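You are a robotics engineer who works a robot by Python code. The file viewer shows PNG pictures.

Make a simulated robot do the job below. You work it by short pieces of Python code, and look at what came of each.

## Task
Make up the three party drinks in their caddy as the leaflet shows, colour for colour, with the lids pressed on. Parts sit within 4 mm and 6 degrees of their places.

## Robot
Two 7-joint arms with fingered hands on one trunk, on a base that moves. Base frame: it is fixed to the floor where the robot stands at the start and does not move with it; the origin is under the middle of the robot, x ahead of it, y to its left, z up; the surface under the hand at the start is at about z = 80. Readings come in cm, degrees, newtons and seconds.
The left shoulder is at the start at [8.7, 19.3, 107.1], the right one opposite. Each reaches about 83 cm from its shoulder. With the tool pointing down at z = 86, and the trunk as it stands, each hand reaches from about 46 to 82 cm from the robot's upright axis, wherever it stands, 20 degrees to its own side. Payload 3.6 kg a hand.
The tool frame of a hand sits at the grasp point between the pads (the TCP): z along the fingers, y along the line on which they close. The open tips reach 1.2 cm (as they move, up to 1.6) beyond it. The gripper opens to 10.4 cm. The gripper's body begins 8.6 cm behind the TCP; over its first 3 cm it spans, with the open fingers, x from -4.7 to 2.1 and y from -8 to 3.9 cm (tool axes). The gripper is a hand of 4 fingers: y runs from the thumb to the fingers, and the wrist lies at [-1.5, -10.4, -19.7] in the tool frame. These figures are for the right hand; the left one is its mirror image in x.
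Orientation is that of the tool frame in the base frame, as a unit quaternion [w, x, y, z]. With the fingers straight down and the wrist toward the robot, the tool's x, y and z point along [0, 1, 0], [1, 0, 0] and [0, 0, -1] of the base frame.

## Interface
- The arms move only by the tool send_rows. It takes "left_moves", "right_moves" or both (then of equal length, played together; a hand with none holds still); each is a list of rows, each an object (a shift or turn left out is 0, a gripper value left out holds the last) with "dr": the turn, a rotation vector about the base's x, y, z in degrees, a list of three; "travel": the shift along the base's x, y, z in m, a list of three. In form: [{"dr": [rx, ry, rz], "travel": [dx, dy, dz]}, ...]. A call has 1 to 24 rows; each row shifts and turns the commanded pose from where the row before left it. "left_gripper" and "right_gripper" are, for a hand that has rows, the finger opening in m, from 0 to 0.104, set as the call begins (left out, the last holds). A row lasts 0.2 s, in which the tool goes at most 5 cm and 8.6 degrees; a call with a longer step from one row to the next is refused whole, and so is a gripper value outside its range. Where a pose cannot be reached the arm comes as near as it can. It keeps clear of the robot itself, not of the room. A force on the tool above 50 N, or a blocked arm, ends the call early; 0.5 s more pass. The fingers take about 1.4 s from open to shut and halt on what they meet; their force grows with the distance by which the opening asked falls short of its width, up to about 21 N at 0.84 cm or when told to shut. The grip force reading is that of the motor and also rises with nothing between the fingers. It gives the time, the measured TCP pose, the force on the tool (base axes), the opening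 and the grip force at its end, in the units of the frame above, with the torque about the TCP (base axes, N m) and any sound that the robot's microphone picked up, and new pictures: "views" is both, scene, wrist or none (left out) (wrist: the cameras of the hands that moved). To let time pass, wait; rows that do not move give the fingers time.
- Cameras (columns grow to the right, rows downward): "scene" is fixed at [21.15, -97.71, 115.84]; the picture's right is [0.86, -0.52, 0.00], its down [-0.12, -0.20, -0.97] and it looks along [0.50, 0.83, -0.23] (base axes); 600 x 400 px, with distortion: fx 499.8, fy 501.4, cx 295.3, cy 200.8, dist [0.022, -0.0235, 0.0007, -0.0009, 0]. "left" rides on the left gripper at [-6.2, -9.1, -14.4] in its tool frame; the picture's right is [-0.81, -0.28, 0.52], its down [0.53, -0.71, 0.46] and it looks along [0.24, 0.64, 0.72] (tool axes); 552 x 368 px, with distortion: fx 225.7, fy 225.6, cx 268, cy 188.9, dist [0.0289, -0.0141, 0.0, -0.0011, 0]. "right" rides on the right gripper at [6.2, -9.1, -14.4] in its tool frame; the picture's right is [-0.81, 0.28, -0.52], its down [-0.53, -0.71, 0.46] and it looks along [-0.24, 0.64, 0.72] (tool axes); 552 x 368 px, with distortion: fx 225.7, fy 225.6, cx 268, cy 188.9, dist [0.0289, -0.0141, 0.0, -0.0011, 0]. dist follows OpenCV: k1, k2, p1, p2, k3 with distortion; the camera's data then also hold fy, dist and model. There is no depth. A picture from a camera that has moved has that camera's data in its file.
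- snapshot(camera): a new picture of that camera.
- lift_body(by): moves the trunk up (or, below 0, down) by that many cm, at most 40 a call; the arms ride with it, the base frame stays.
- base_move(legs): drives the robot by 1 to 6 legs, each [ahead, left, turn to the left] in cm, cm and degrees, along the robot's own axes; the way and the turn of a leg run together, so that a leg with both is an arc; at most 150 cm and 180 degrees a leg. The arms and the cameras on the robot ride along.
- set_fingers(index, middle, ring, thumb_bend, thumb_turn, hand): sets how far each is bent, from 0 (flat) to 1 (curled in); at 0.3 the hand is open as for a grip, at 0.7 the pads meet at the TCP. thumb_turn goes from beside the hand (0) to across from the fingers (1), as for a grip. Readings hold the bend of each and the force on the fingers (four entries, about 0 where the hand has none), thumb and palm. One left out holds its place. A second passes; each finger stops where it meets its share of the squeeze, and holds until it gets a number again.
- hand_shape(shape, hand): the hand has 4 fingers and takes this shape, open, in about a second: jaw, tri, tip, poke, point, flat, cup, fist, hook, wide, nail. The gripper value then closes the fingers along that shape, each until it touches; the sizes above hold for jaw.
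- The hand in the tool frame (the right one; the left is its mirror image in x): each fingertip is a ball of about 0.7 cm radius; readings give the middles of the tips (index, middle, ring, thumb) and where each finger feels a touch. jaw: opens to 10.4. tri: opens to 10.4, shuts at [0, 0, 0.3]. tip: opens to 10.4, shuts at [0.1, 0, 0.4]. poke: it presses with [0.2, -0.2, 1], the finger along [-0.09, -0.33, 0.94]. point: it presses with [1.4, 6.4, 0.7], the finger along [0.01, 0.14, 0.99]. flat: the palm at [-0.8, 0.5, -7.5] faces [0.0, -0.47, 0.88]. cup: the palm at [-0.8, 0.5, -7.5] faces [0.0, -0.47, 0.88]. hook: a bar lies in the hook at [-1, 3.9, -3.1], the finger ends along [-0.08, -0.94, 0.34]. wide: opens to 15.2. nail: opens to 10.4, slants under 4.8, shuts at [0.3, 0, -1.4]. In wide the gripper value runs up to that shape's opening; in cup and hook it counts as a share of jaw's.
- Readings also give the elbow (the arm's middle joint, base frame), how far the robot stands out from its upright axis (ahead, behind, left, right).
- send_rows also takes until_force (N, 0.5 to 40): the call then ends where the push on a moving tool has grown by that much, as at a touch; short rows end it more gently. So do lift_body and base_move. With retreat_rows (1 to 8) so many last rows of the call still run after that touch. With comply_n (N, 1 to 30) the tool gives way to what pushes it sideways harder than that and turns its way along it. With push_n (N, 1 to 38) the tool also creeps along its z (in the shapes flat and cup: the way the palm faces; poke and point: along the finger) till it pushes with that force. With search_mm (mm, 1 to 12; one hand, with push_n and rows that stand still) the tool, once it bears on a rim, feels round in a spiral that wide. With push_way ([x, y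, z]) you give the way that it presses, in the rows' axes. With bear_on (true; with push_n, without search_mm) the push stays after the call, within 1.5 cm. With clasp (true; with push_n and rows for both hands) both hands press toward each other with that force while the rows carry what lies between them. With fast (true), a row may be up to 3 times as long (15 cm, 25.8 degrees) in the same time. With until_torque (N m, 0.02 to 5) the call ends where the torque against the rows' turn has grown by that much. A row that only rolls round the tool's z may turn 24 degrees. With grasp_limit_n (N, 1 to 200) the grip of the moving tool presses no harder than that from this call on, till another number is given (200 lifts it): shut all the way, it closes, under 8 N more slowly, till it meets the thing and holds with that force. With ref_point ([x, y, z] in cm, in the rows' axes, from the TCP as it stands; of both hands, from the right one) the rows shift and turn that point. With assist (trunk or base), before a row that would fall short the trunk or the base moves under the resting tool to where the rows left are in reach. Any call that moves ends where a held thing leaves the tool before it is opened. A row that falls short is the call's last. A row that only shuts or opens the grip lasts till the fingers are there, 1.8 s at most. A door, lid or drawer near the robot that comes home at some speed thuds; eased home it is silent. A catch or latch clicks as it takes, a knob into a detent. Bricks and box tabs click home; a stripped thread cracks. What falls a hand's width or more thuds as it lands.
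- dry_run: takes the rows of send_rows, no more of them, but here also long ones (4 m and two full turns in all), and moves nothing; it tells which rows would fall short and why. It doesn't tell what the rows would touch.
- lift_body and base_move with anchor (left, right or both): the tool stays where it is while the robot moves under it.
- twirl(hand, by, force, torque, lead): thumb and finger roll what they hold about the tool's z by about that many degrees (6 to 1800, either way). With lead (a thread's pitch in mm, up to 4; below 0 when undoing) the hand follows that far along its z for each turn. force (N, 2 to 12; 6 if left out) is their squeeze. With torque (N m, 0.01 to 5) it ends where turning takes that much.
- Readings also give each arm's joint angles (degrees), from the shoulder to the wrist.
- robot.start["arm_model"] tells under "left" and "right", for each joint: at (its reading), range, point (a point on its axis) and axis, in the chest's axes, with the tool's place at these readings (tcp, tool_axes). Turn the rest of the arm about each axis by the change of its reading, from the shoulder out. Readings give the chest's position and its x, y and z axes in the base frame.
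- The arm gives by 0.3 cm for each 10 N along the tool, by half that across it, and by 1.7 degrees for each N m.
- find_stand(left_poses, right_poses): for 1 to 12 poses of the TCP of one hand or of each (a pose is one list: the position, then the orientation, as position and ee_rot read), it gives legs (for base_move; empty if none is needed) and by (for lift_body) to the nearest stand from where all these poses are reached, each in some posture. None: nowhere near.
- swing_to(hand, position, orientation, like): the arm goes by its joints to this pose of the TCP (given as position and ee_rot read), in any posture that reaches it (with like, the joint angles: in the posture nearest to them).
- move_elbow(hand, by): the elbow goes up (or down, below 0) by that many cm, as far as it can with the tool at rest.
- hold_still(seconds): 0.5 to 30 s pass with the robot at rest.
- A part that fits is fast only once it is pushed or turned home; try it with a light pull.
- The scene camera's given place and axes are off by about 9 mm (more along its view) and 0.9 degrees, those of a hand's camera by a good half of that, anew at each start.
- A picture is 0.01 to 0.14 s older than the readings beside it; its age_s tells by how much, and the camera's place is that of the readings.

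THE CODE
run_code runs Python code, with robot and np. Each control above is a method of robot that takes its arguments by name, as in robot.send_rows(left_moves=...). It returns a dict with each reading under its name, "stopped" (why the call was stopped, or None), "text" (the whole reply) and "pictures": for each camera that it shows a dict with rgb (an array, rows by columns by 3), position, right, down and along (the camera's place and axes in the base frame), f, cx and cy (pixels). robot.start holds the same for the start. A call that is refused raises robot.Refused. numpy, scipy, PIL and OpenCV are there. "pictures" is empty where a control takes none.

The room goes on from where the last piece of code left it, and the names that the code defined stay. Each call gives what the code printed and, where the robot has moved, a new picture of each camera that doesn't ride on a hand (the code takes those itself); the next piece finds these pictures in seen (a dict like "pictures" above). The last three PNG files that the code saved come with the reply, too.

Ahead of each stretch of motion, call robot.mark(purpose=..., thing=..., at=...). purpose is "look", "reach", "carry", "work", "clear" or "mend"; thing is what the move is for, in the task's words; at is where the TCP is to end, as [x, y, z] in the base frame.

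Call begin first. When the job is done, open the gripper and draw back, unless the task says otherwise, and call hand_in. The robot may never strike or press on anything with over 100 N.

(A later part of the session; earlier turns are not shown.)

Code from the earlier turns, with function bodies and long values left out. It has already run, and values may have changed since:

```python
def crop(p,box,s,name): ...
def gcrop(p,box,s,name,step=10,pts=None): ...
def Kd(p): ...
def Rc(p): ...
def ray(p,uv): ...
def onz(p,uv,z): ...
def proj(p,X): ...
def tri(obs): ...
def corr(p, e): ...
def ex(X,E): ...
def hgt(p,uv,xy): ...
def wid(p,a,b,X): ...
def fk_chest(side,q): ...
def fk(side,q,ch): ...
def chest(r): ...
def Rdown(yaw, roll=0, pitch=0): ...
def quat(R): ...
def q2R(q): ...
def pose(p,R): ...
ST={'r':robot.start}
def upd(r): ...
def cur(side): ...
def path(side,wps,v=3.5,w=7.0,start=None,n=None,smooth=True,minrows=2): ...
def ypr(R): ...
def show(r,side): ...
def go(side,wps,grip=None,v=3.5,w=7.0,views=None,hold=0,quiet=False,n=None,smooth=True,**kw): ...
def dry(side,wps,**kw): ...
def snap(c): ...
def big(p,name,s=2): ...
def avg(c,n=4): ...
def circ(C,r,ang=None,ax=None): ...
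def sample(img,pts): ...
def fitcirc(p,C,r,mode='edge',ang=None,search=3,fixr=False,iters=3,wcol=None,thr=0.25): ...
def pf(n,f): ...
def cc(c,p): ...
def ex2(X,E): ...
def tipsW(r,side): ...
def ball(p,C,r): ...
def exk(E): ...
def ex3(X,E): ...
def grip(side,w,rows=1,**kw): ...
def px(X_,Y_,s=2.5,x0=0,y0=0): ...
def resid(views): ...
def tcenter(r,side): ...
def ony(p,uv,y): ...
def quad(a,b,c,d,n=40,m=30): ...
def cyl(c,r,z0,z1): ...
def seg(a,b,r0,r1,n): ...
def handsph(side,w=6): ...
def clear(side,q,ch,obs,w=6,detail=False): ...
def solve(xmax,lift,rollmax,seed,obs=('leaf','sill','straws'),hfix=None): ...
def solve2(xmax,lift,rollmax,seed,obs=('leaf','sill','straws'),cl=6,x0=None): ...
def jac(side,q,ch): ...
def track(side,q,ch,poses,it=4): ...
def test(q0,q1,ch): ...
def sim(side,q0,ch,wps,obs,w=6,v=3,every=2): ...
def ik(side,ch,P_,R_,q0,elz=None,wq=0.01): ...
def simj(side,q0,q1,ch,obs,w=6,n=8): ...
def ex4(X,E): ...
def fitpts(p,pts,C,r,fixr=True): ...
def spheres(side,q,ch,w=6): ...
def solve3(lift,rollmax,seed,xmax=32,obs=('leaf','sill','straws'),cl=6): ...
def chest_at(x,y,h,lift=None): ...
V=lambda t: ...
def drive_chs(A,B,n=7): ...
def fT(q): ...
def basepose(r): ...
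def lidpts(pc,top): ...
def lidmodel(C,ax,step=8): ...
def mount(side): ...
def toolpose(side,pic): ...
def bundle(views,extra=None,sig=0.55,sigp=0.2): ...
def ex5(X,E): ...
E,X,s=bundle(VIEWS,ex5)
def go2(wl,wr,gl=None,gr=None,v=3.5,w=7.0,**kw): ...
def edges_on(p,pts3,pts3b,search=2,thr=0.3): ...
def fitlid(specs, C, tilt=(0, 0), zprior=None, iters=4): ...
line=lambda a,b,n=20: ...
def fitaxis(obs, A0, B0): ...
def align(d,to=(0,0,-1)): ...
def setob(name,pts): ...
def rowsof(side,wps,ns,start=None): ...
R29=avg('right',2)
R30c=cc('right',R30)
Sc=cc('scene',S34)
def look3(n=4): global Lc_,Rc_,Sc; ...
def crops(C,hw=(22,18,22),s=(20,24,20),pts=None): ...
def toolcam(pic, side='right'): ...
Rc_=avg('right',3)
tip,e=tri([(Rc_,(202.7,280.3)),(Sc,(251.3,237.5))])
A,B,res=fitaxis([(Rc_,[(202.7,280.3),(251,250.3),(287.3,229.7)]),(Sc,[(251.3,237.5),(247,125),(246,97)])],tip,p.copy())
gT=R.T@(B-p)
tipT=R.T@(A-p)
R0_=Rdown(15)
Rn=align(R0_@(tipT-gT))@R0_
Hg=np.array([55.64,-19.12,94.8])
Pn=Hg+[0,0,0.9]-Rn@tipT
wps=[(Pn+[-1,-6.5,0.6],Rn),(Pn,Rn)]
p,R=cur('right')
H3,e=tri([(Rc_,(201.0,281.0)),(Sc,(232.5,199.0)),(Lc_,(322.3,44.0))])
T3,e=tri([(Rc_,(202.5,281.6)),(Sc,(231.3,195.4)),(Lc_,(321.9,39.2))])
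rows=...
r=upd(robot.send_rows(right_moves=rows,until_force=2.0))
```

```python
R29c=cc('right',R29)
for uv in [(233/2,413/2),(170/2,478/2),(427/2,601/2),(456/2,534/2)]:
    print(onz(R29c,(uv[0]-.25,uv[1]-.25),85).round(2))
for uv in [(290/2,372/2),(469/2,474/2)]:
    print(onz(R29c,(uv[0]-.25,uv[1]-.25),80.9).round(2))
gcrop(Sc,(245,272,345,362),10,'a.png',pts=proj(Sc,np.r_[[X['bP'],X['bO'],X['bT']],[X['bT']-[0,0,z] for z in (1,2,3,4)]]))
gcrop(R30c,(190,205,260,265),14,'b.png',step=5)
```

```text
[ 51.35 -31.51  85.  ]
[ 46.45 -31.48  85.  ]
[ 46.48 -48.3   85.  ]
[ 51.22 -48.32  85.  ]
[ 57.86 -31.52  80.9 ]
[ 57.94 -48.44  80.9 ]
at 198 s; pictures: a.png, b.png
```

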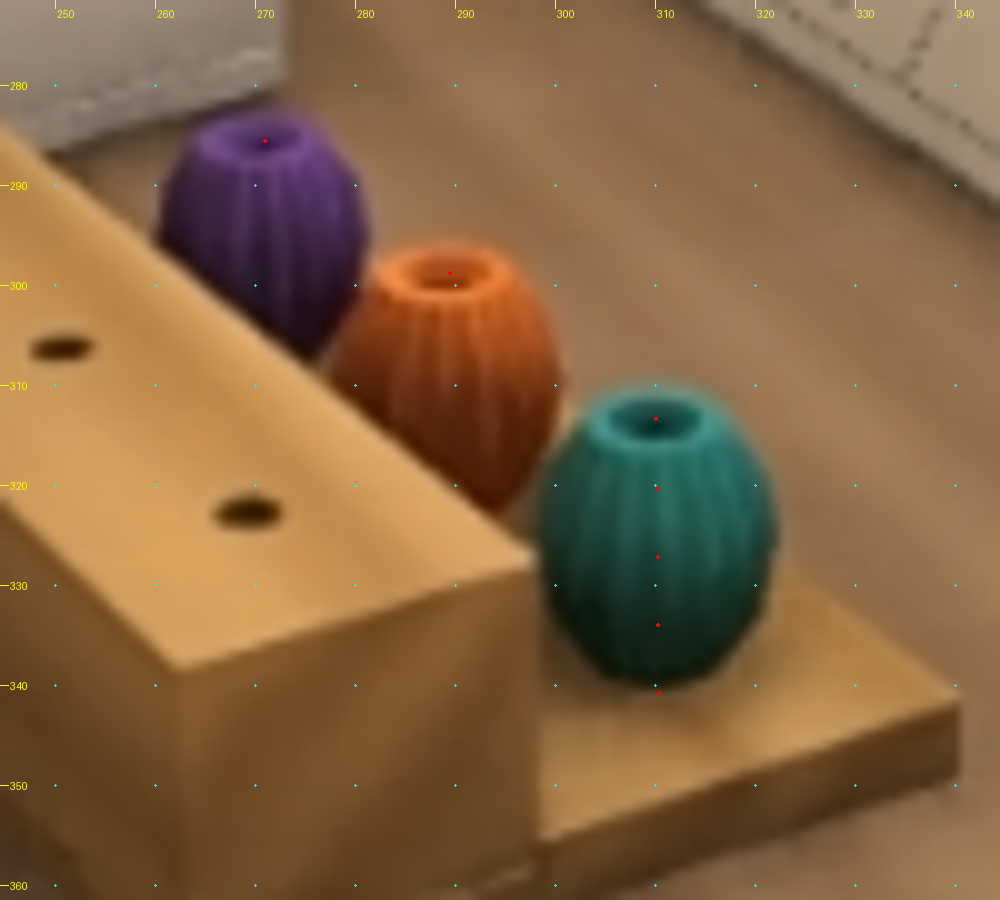

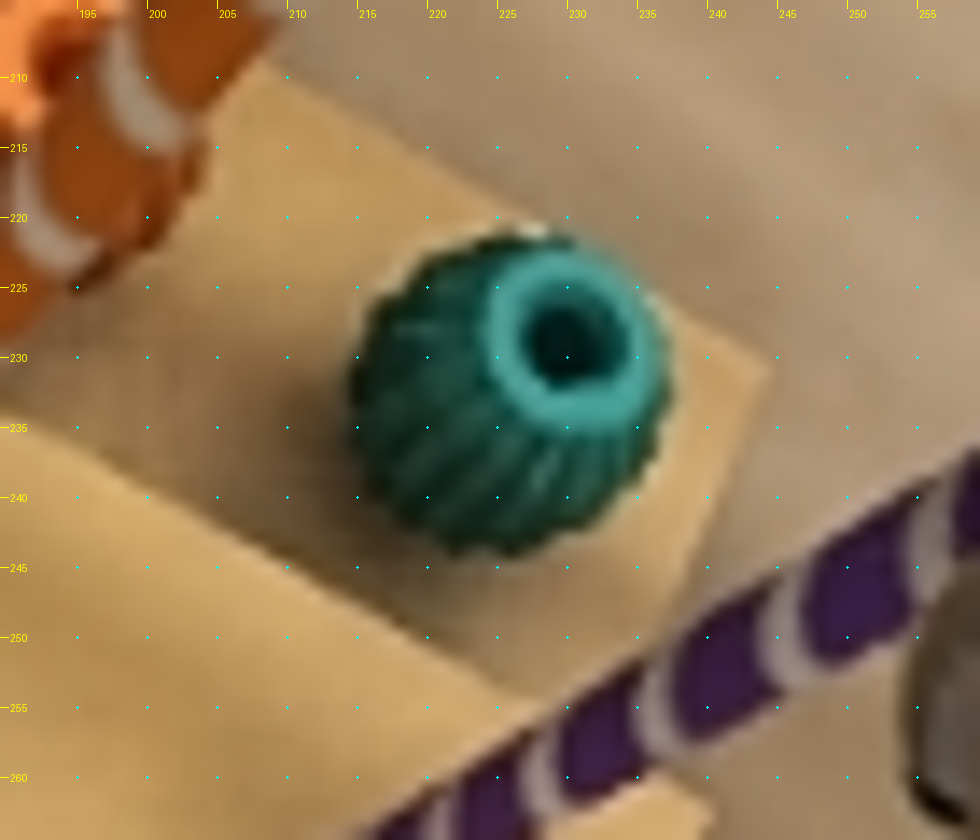

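```python
setob('sB',np.r_[line([54.35,-2.65,80],[54.35,-2.65,101.2]),line([54.9,-10.8,80],[54.9,-10.8,101.2]),line([55.62,-19.05,80],[55.62,-19.05,101.2])])
r=ST['r'];p,R=cur('right');ch=chest(r);q=np.array(r['right_joint angles'])
Rb=Rdown(60)
for nm,tgt,yawp in (('bP',[55.62,-19.05],30),('bO',[54.32,-2.68],30),('bT',[54.88,-10.82],30)):
    B_=np.r_[X[nm][:2],83.1]
    wps=[(p+[0,0,4.5],R),(B_+[0,3,12],Rb),(B_+[0,0,6],Rb),(B_,Rb),(B_+[0,0,8],Rb),([55,-26,104.5],Rdown(yawp)),(np.r_[tgt,104.5],None),(np.r_[tgt,97],None)]
    print(nm);sim('right',q,ch,wps,['sB','leaf'],w=4.3,every=4)
    print(robot.dry_run(right_moves=rowsof('right',wps,[1,4,2,2,2,4,3,2]))['text'][:300])
```

```text
bP
0 [ 56. -19.  99.] err 0.0 [107.  45. -59. 124.  64. -87.  48.] el [ 33. -47. 108.] {'sB': (1.8, 21), 'leaf': (17.6, 8), 'table': (19.3, 0)}
4 [ 56. -21. 102.] err 0.0 [108.  49. -54. 119.  78. -83.  27.] el [ 31. -48. 109.] {'sB': (1.6, 0), 'leaf': (19.4, 8), 'table': (22.3, 22)}
8 [ 55. -30.  96.] err 0.0 [ 96.  60. -51. 105.  98. -76. -26.] el [ 25. -51. 106.] {'sB': (6.8, 3), 'leaf': (16.8, 8), 'table': (16.0, 0)}
12 [ 55. -34.  84.] err 0.0 [ 83.  61. -53.  98.  98. -66. -44.] el [ 23. -51. 103.] {'sB': (10.4, 3), 'leaf': (11.2, 8), 'table': (4.3, 0)}
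16 [ 55. -34.  93.] err 0.0 [ 92.  63. -50. 102.  99. -74. -33.] el [ 24. -52. 106.] {'sB': (10.4, 3), 'leaf': (15.2, 8), 'table': (13.1, 0)}
20 [ 55. -27. 104.] err 0.0 [109.  56. -51. 114.  87. -83.  12.] el [ 28. -51. 110.] {'sB': (5.9, 0), 'leaf': (20.4, 8), 'table': (23.0, 34)}
24 [ 56. -19. 103.] err 0.0 [111.  45. -57. 118.  77. -84.  30.] el [ 33. -47. 109.] {'sB': (2.4, 21), 'leaf': (19.6, 8), 'table': (22.9, 0)}
26 [ 56. -19.  97.] err 0.0 [104.  47. -60. 121.  70. -79.  30.] el [ 32. -48. 107.] {'sB': (1.9, 19), 'leaf': (16.8, 8), 'table': (17.1, 0)}
every row is in reach
right fingertips at the last pose, as now bent (base frame): [[55.9, -18.6, 96.7], [55.8, -19.8, 102.4], [56.4, -21.4, 103.2], [54.5, -19.7, 96.8]]
bO
0 [ 56. -19.  99.] err 0.0 [107.  45. -59. 124.  64. -87.  48.] el [ 33. -47. 108.] {'sB': (1.8, 21), 'leaf': (17.6, 8), 'table': (19.3, 0)}
4 [ 56. -22. 103.] err 0.0 [108.  50. -53. 118.  78. -83.  26.] el [ 31. -49. 109.] {'sB': (1.9, 0), 'leaf': (19.3, 8), 'table': (22.4, 22)}
8 [ 55. -35.  96.] err 0.0 [ 95.  63. -49. 100. 102. -78. -33.] el [ 24. -52. 107.] {'sB': (11.9, 3), 'leaf': (16.6, 8), 'table': (16.3, 0)}
12 [ 55. -40.  85.] err 0.0 [ 83.  64. -51.  90. 103. -70. -54.] el [ 22. -52. 104.] {'sB': (16.0, 3), 'leaf': (11.1, 8), 'table': (5.1, 0)}
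16 [ 55. -40.  92.] err 0.0 [ 90.  65. -49.  93. 104. -77. -46.] el [ 22. -52. 106.] {'sB': (16.0, 3), 'leaf': (14.4, 8), 'table': (12.2, 0)}
20 [ 55. -32. 102.] err 0.0 [104.  61. -49. 109.  93. -80.  -4.] el [ 25. -52. 109.] {'sB': (9.5, 1), 'leaf': (19.4, 8), 'table': (22.5, 0)}
24 [ 55. -20. 104.] err 0.0 [113.  46. -55. 119.  79. -86.  29.] el [ 33. -48. 110.] {'sB': (2.9, 0), 'leaf': (21.1, 8), 'table': (23.2, 34)}
28 [ 54.  -5. 104.] err 0.0 [119.  23. -63. 116.  70. -91.  48.] el [ 41. -38. 112.] {'sB': (3.0, 0), 'leaf': (22.3, 8), 'table': (23.5, 34)}
32 [54. -3. 99.] err 0.0 [113.  20. -70. 117.  61. -87.  52.] el [ 42. -36. 109.] {'sB': (2.2, 21), 'leaf': (19.8, 8), 'table': (18.8, 0)}
33 [54. -3. 97.] err 0.0 [111.  20. -71. 118.  59. -86.  52.] el [ 41. -36. 108.] {'sB': (1.9, 19), 'leaf': (19.0, 8), 'table': (17.1, 0)}
every row is in reach
right fingertips at the last pose, as now bent (base frame): [[54.6, -2.3, 96.7], [54.4, -3.5, 102.4], [55.0, -5.1, 103.2], [53.2, -3.3, 96.8]]
bT
0 [ 56. -19.  99.] err 0.0 [107.  45. -59. 124.  64. -87.  48.] el [ 33. -47. 108.] {'sB': (1.8, 21), 'leaf': (17.6, 8), 'table': (19.3, 0)}
4 [ 56. -22. 103.] err 0.0 [109.  49. -54. 119.  77. -84.  29.] el [ 31. -49. 109.] {'sB': (2.2, 0), 'leaf': (19.4, 8), 'table': (22.6, 22)}
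8 [ 55. -36.  99.] err 0.0 [ 97.  65. -48. 102. 100. -78. -24.] el [ 23. -53. 108.] {'sB': (12.8, 3), 'leaf': (17.3, 8), 'table': (18.6, 0)}
12 [ 55. -45.  90.] err 0.0 [ 89.  65. -48.  82. 107. -80. -59.] el [ 22. -52. 106.] {'sB': (21.2, 3), 'leaf': (13.2, 8), 'table': (10.4, 0)}
16 [ 55. -45.  87.] err 0.0 [ 86.  64. -49.  80. 106. -77. -62.] el [ 22. -52. 105.] {'sB': (21.4, 3), 'leaf': (11.7, 8), 'table': (7.3, 0)}
20 [ 55. -41.  98.] err 0.0 [ 96.  67. -47.  94. 103. -80. -34.] el [ 22. -53. 108.] {'sB': (17.6, 3), 'leaf': (16.9, 8), 'table': (18.0, 0)}
24 [ 55. -29. 104.] err 0.0 [108.  58. -50. 113.  88. -83.  10.] el [ 27. -51. 110.] {'sB': (7.1, 0), 'leaf': (20.4, 8), 'table': (22.9, 34)}
28 [ 55. -15. 104.] err 0.0 [115.  38. -58. 119.  76. -88.  37.] el [ 36. -44. 111.] {'sB': (3.3, 0), 'leaf': (21.4, 8), 'table': (23.3, 34)}
32 [ 55. -11.  99.] err 0.0 [110.  34. -64. 121.  66. -85.  42.] el [ 37. -43. 108.] {'sB': (2.2, 21), 'leaf': (18.8, 8), 'table': (18.9, 0)}
33 [ 55. -11.  97.] err 0.0 [108.  34. -65. 122.  63. -83.  43.] el [ 37. -43. 107.] {'sB': (1.9, 19), 'leaf': (17.9, 8), 'table': (17.1, 0)}
every row is in reach
right fingertips at the last pose, as now bent (base frame): [[55.1, -10.4, 96.7], [55.0, -11.6, 102.4], [55.6, -13.2, 103.2], [53.7, -11.4, 96.8]]
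at 198 s; pictures: scene
```

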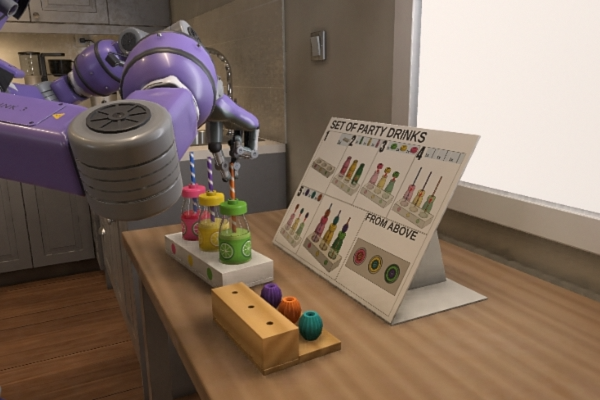

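```python
p,R=cur('right')
robot.mark(purpose='clear',thing='orange straw',at=[float(p[0]),float(p[1]-1),float(p[2]+5)])
r=grip('right',2.6)
p,R=cur('right')
r=go('right',[(p+[0,0,3.2],R),(p+[0,-1.2,5.2],R)],v=2.5,quiet=True)
B_=np.r_[X['bP'][:2],83.1]
robot.mark(purpose='reach',thing='purple bead',at=B_.tolist())
r=upd(robot.hand_shape(shape='tri',hand='right'))
p,R=cur('right')
r=go('right',[([55.3,-27,102.5],Rdown(35)),(B_+[0,0.7,12],Rb),(B_+[0,0,5],Rb)],grip=4.2,hold=1)
look3(4)
p,R=cur('right');tw=np.array([p+R@np.array(t) for t in r['right_fingertips']])
gcrop(Rc_,(180,170,340,310),7,'a.png',pts=proj(Rc_,np.array([X['bP'],X['bO']])))
gcrop(Sc,(170,140,340,350),5,'b.png')
```

```text
t 199.3 stopped None | pos [55.87, -18.95, 99.16] yaw,tilt (np.float64(14.9), np.float64(1.9)) F [0.2, 0.3, 0.5] T [0.03, -0.02, 0.03] w 2.41 gf 0.1
   q [106.6, 44.6, -59.2, 124.0, 63.9, -86.6, 48.1] elbow [32.95, -46.75, 107.56] ff [0.0, 0.1, 0.0, 0.1, 0.0, 0.0] chest [14.68, -3.93, 113.25] base [8.79, -3.31, -9.4]
   tips [[0.08, 2.01, 0.4], [-0.87, -0.36, -4.77], [-2.49, -0.72, -5.57], [0.04, -2.09, 0.25]]
   left_mean force [0.14, 0.16, 0.09]
   right_mean force [0.11, 0.04, 0.33]
   right joints allow a turn about the tool's z of [150.0, -200.0]
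t 203.9 stopped None | pos [54.94, -34.22, 88.28] yaw,tilt (np.float64(60.3), np.float64(0.2)) F [0.0, 0.9, 0.3] T [0.0, -0.03, 0.0] w 4.21 gf 0.0
   q [85.1, 61.3, -49.7, 99.4, 98.3, -71.0, -41.0] elbow [23.5, -51.91, 103.56] ff [0.1, 0.0, 0.1, 0.0, 0.0, 0.0] chest [14.77, -3.98, 113.29] base [8.79, -3.31, -9.4]
   tips [[0.88, 2.81, 0.42], [-0.94, 2.75, 0.42], [-2.42, -0.63, -5.46], [0.02, -2.94, 0.27]]
   right joints allow a turn about the tool's z of [180.0, -140.0]
at 204 s; pictures: scene, a.png, b.png
```

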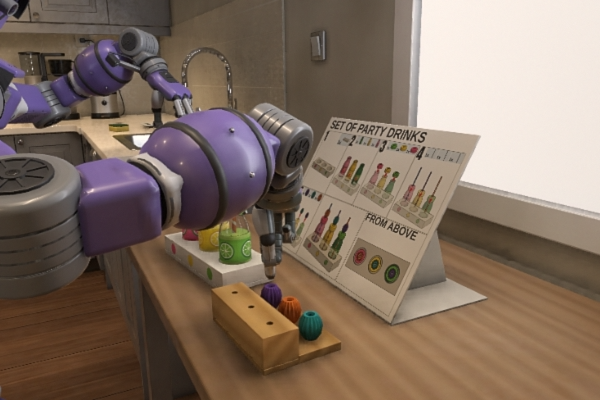

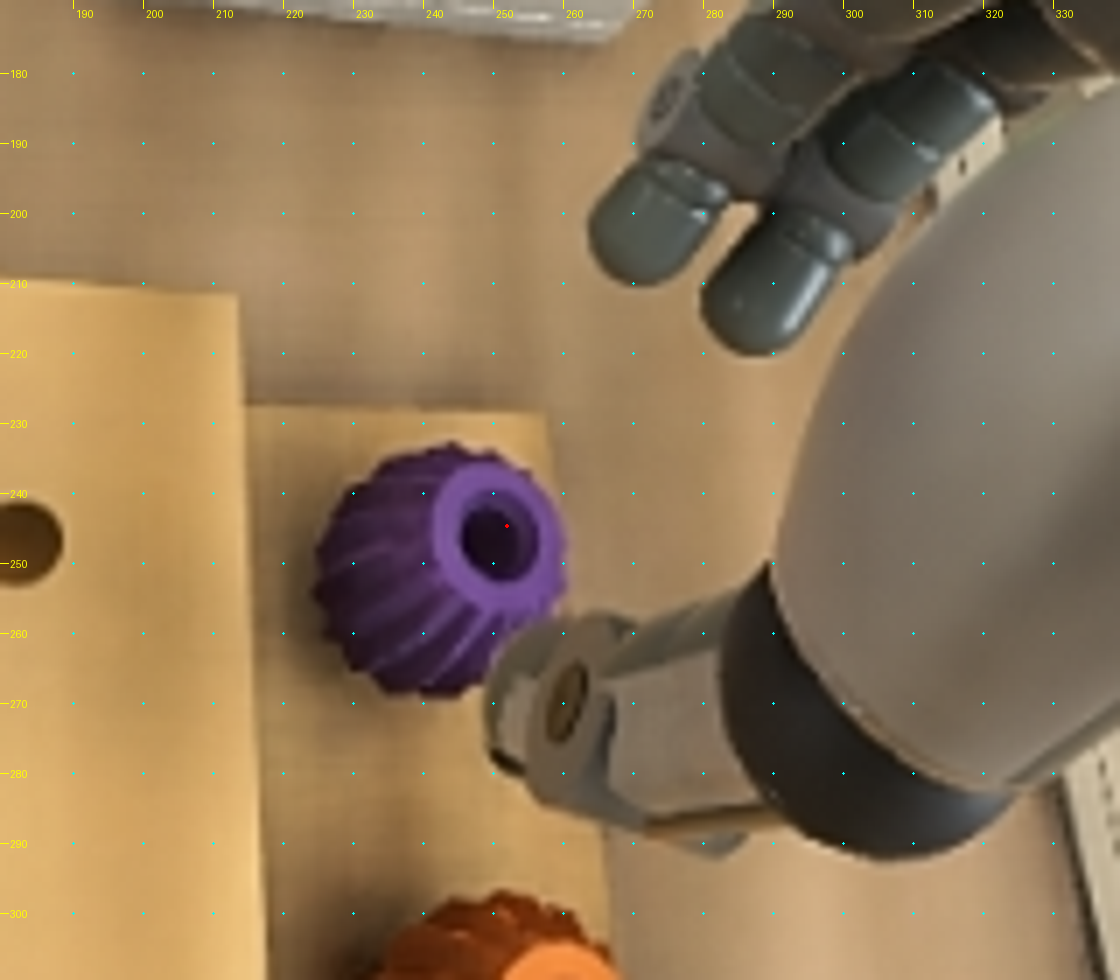

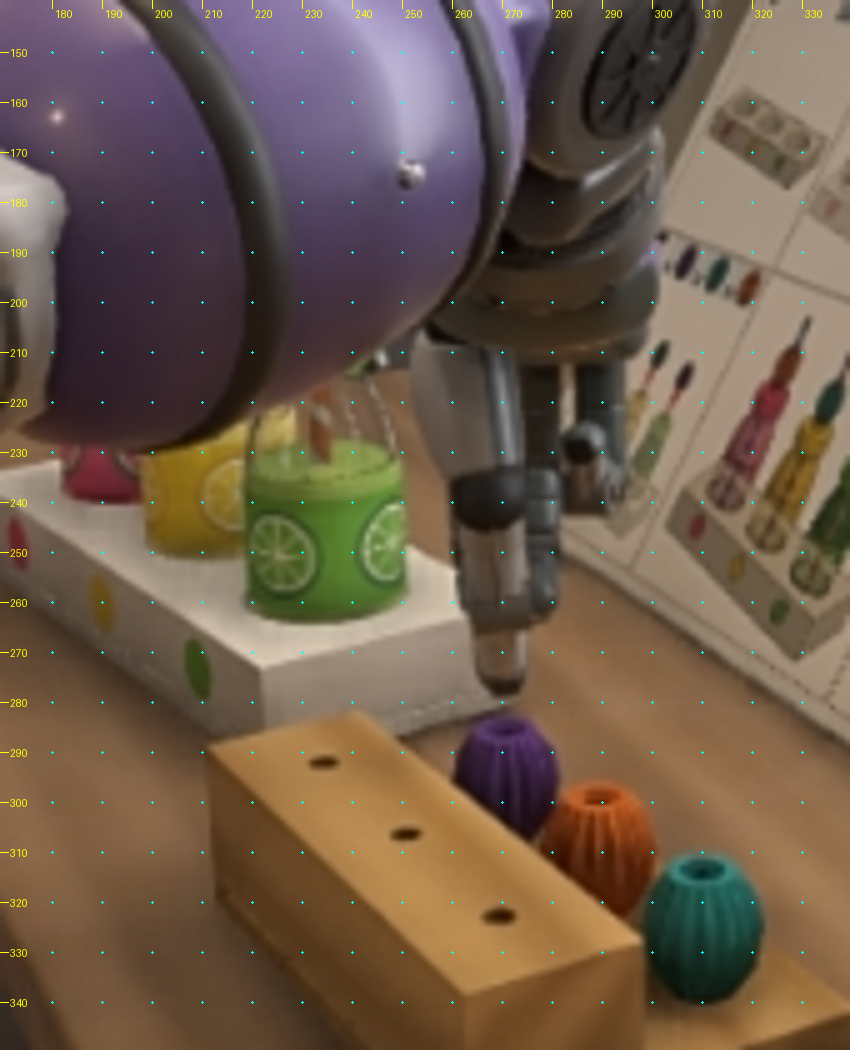

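```python
raw=avg('right',4);tc=toolcam(raw);p,R=cur('right')
t=onz(tc,(250.6,246.3),p[2]-84.56);print(t)
for z in (t[2]-0.15,t[2]+0.15):print(onz(tc,(250.6,246.3),z))
tt=t-np.array([0.08,0.0,0])
d=R@np.array([tt[0],tt[1],0]);print(d)
dz=83.1-p[2]
rows=[{'travel':[d[0]/200,d[1]/200,-0.006],'dr':[0,0,1.5]},{'travel':[d[0]/200,d[1]/200,-0.008],'dr':[0,0,1.5]}]+[{'travel':[0,0,(dz+1.4)/400]}]*4
r=upd(robot.send_rows(right_moves=rows,right_gripper=0.038,until_force=3));show(r,'right')
look3(3)
gcrop(Rc_,(200,170,340,310),7,'a.png',pts=proj(toolcam(raw),np.array([[0.08,0,83.1-84.56]])))
gcrop(Sc,(230,230,330,350),8,'b.png')
big(Lc_,'c.png',2)
```

```text
[0.09 0.02 3.72]
[ 0.15 -0.06  3.57]
[0.04 0.09 3.87]
[-0.    0.02 -0.  ]
t 206.5 stopped None | pos [54.94, -34.21, 82.91] yaw,tilt (np.float64(63.3), np.float64(0.1)) F [0.6, 0.2, 0.3] T [-0.02, 0.03, 0.0] w 3.9 gf 0.0
   q [81.9, 59.9, -53.4, 95.7, 98.3, -66.6, -48.8] elbow [23.37, -51.28, 102.0] ff [0.1, 0.1, 0.1, 0.0, 0.1, 0.0] chest [14.74, -3.98, 113.16] base [8.79, -3.31, -9.4]
   tips [[0.82, 2.56, 0.39], [-0.95, 2.58, 0.34], [-2.42, -0.63, -5.46], [0.07, -2.7, 0.36]]
   right joints allow a turn about the tool's z of [190.0, -140.0]
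at 206 s; pictures: scene, a.png, b.png, c.png
```

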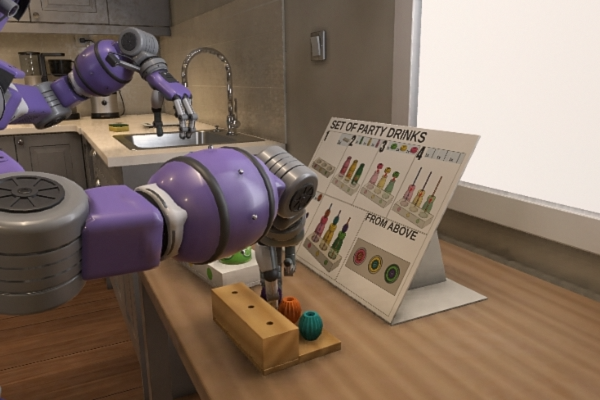

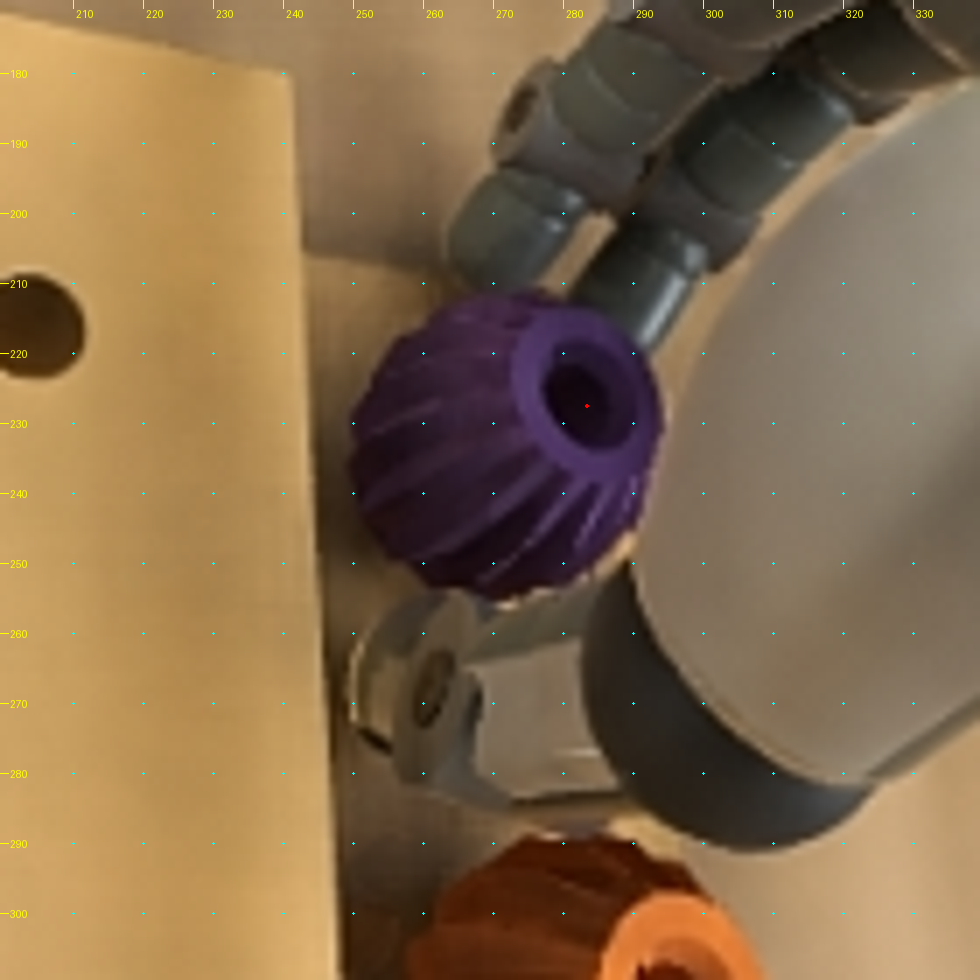

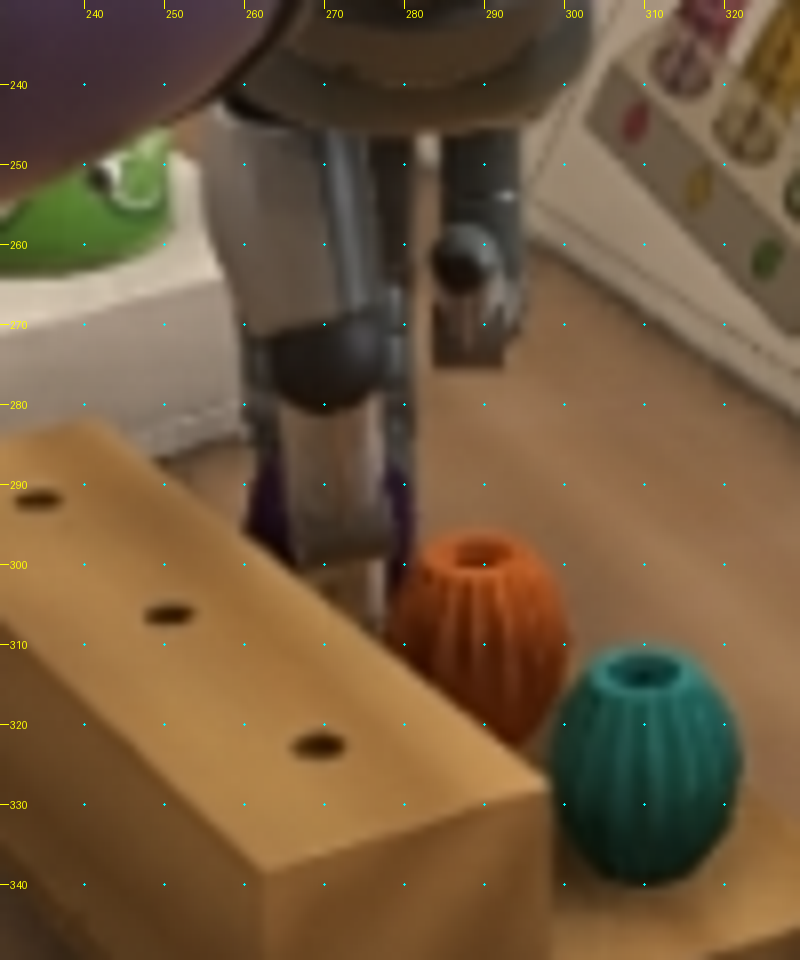

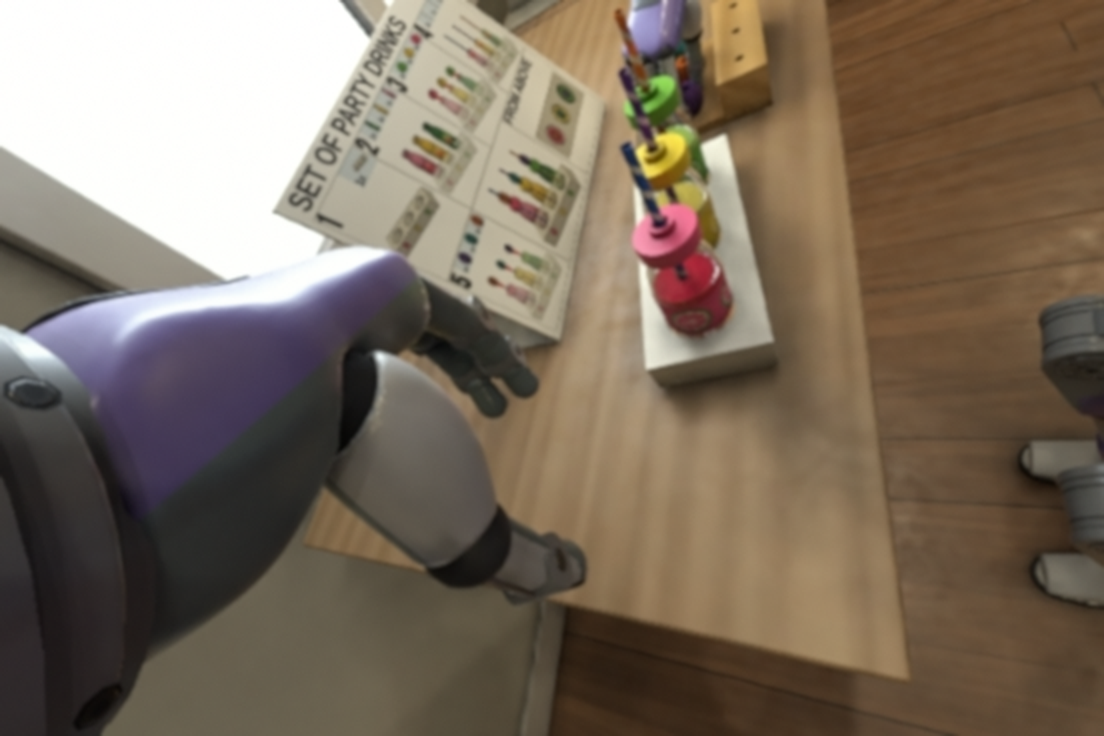

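```python
Rpre=avg('right',4)
r=grip('right',0,grasp_limit_n=6)
print(tcenter(r,'right'))
Rpost=avg('right',4)
gcrop(Rpre,(240,195,310,265),14,'a.png',step=5)
gcrop(Rpost,(240,195,310,265),14,'b.png',step=5)
```

```text
t 207.6 stopped None | pos [54.91, -34.24, 82.93] yaw,tilt (np.float64(63.3), np.float64(0.3)) F [0.7, -0.6, 0.2] T [0.0, 0.01, 0.01] w 2.61 gf 4.2
   q [81.8, 60.0, -53.4, 95.8, 98.3, -66.6, -48.8] elbow [23.37, -51.28, 102.0] ff [2.3, 1.6, 0.0, 0.0, 4.7, 0.0] chest [14.73, -3.99, 113.16] base [8.79, -3.31, -9.4]
   tips [[0.93, 1.96, 0.36], [-0.91, 1.92, 0.42], [-2.5, -0.71, -5.71], [-0.01, -2.06, 0.36]]
   left_mean force [-0.19, -0.15, -0.04]
   right_mean force [-0.09, -0.09, -0.14]
   right_touch [[0.74, 1.57, 0.23], [-0.61, 1.36, 0.33], None, [0.11, -1.48, 0.2]]
   right joints allow a turn about the tool's z of [190.0, -140.0]
(array([0.28, 0.07]), np.float64(1.5640938300371898))
at 208 s; pictures: scene, a.png, b.png
```

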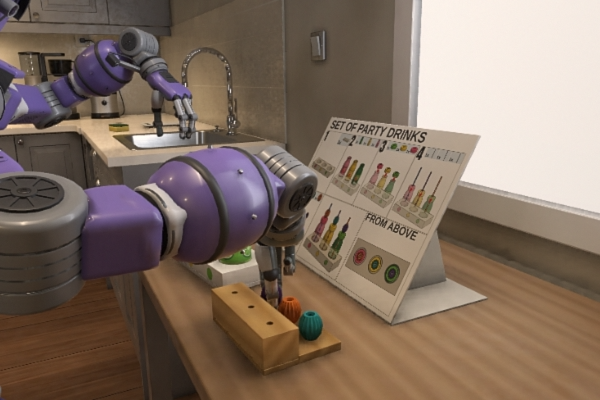

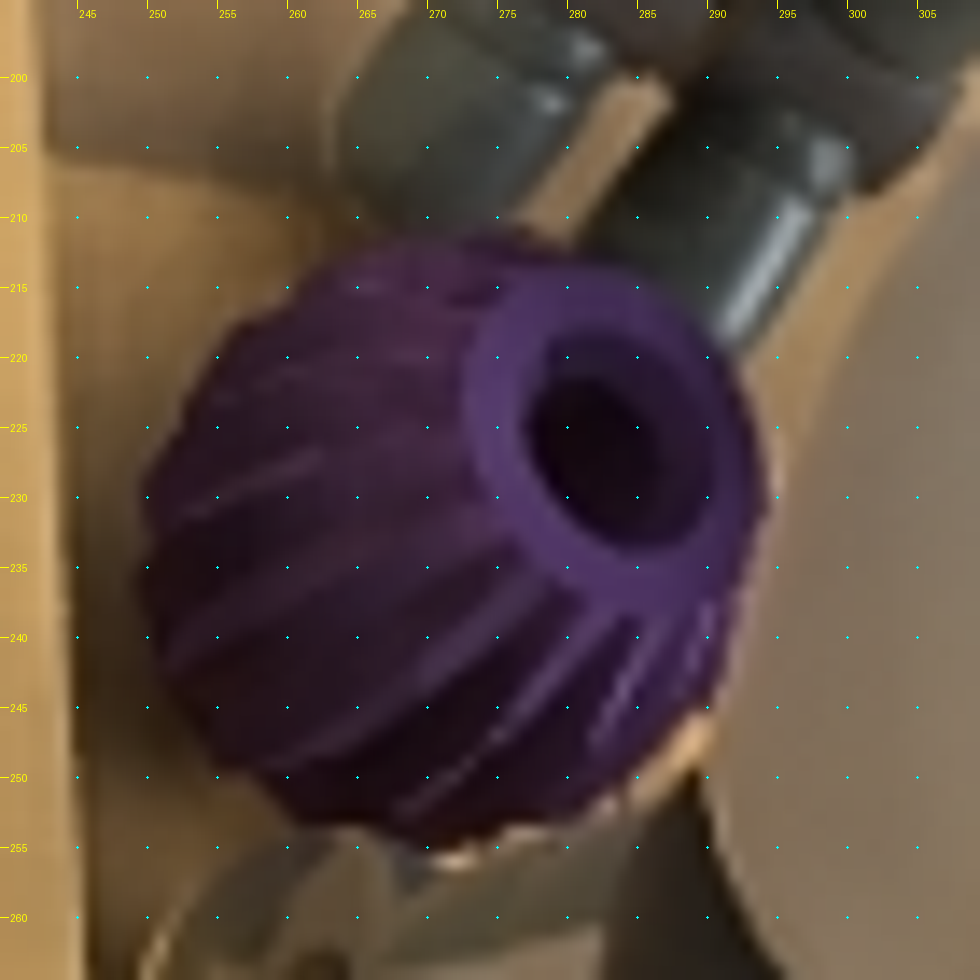

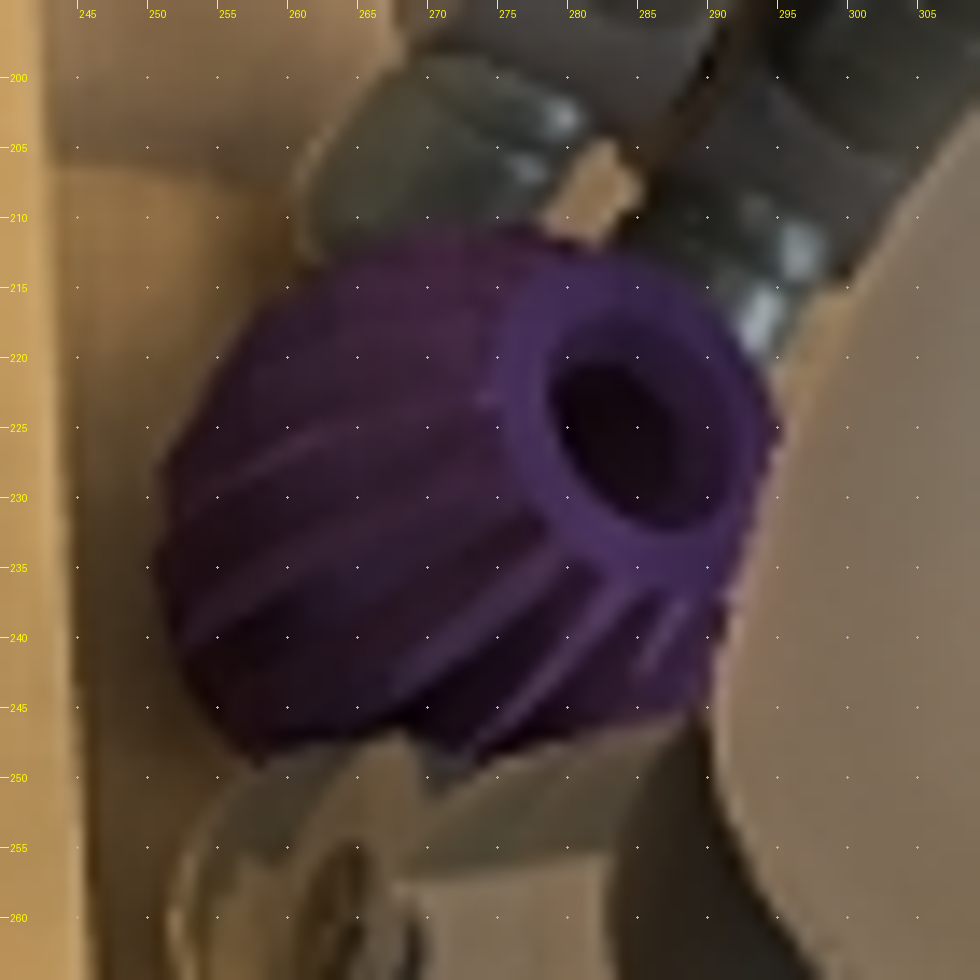

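```python
p,R=cur('right')
Rp=Rdown(15);Tg=np.array([55.64,-19.06,101.25])
bT=np.array([0.0,0.03,1.98])
Ph=Tg+[0,0,1.0]-Rp@bT
robot.mark(purpose='carry',thing='purple bead',at=[float(Ph[0]),float(Ph[1]),96.8])
wps=[(p+[0,0,4.5],R),([55.2,-30,97.5],Rdown(40)),(Ph+[0,-5,0.6],Rp),(Ph,Rp)]
sim('right',np.array(ST['r']['right_joint angles']),chest(ST['r']),wps,['sB'],w=3,every=2)
r=go('right',wps,v=3,hold=1)
look3(6);Rraw=avg('right',6)
p,R=cur('right')
gcrop(Rraw,(215,195,310,290),11,'a.png',step=5)
gcrop(Sc,(205,120,260,205),12,'b.png',step=5)
gcrop(Lc_,(280,0,350,60),14,'c.png',step=5)
```

```text
0 [ 55. -34.  83.] err 0.0 [ 82.  60. -53.  96.  98. -67. -49.] el [ 23. -51. 102.] {'sB': (11.0, 3), 'table': (3.0, 0)}
2 [ 55. -34.  87.] err 0.0 [ 86.  61. -52.  98. 100. -71. -45.] el [ 24. -52. 104.] {'sB': (11.0, 3), 'table': (7.3, 0)}
4 [ 55. -33.  93.] err 0.0 [ 91.  63. -51. 106.  95. -71. -25.] el [ 24. -52. 106.] {'sB': (9.8, 3), 'table': (12.8, 0)}
6 [ 55. -30.  98.] err 0.0 [ 98.  61. -51. 113.  88. -74.  -2.] el [ 25. -52. 107.] {'sB': (7.4, 3), 'table': (17.7, 0)}
8 [ 55. -27. 103.] err 0.0 [107.  56. -51. 117.  81. -83.  21.] el [ 28. -51. 109.] {'sB': (5.9, 0), 'table': (22.6, 22)}
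10 [ 56. -23. 105.] err 0.0 [113.  48. -54. 120.  74. -91.  41.] el [ 32. -48. 110.] {'sB': (4.1, 0), 'table': (23.1, 58)}
12 [ 56. -19. 104.] err 0.0 [114.  42. -57. 121.  71. -93.  47.] el [ 35. -46. 110.] {'sB': (2.7, 21), 'table': (23.1, 58)}
t 210.4 stopped None | pos [55.6, -18.99, 104.28] yaw,tilt (np.float64(15.0), np.float64(0.2)) F [-1.1, 0.0, -0.5] T [-0.04, -0.03, -0.02] w 2.65 gf 6.3
   q [112.5, 41.4, -55.4, 120.7, 69.9, -94.0, 46.7] elbow [34.52, -45.96, 109.88] ff [2.9, 2.7, 0.0, 0.1, 5.4, 0.0] chest [14.75, -3.85, 113.28] base [8.79, -3.31, -9.4]
   tips [[0.81, 2.02, 0.38], [-0.88, 1.83, 0.37], [-2.51, -0.37, -6.47], [-0.01, -2.06, 0.36]]
   right_touch [[0.77, 1.47, 0.3], [-0.51, 1.42, 0.22], None, [-0.03, -1.53, 0.17]]
   right joints allow a turn about the tool's z of [160.0, -190.0]
at 210 s; pictures: scene, a.png, b.png, c.png
```

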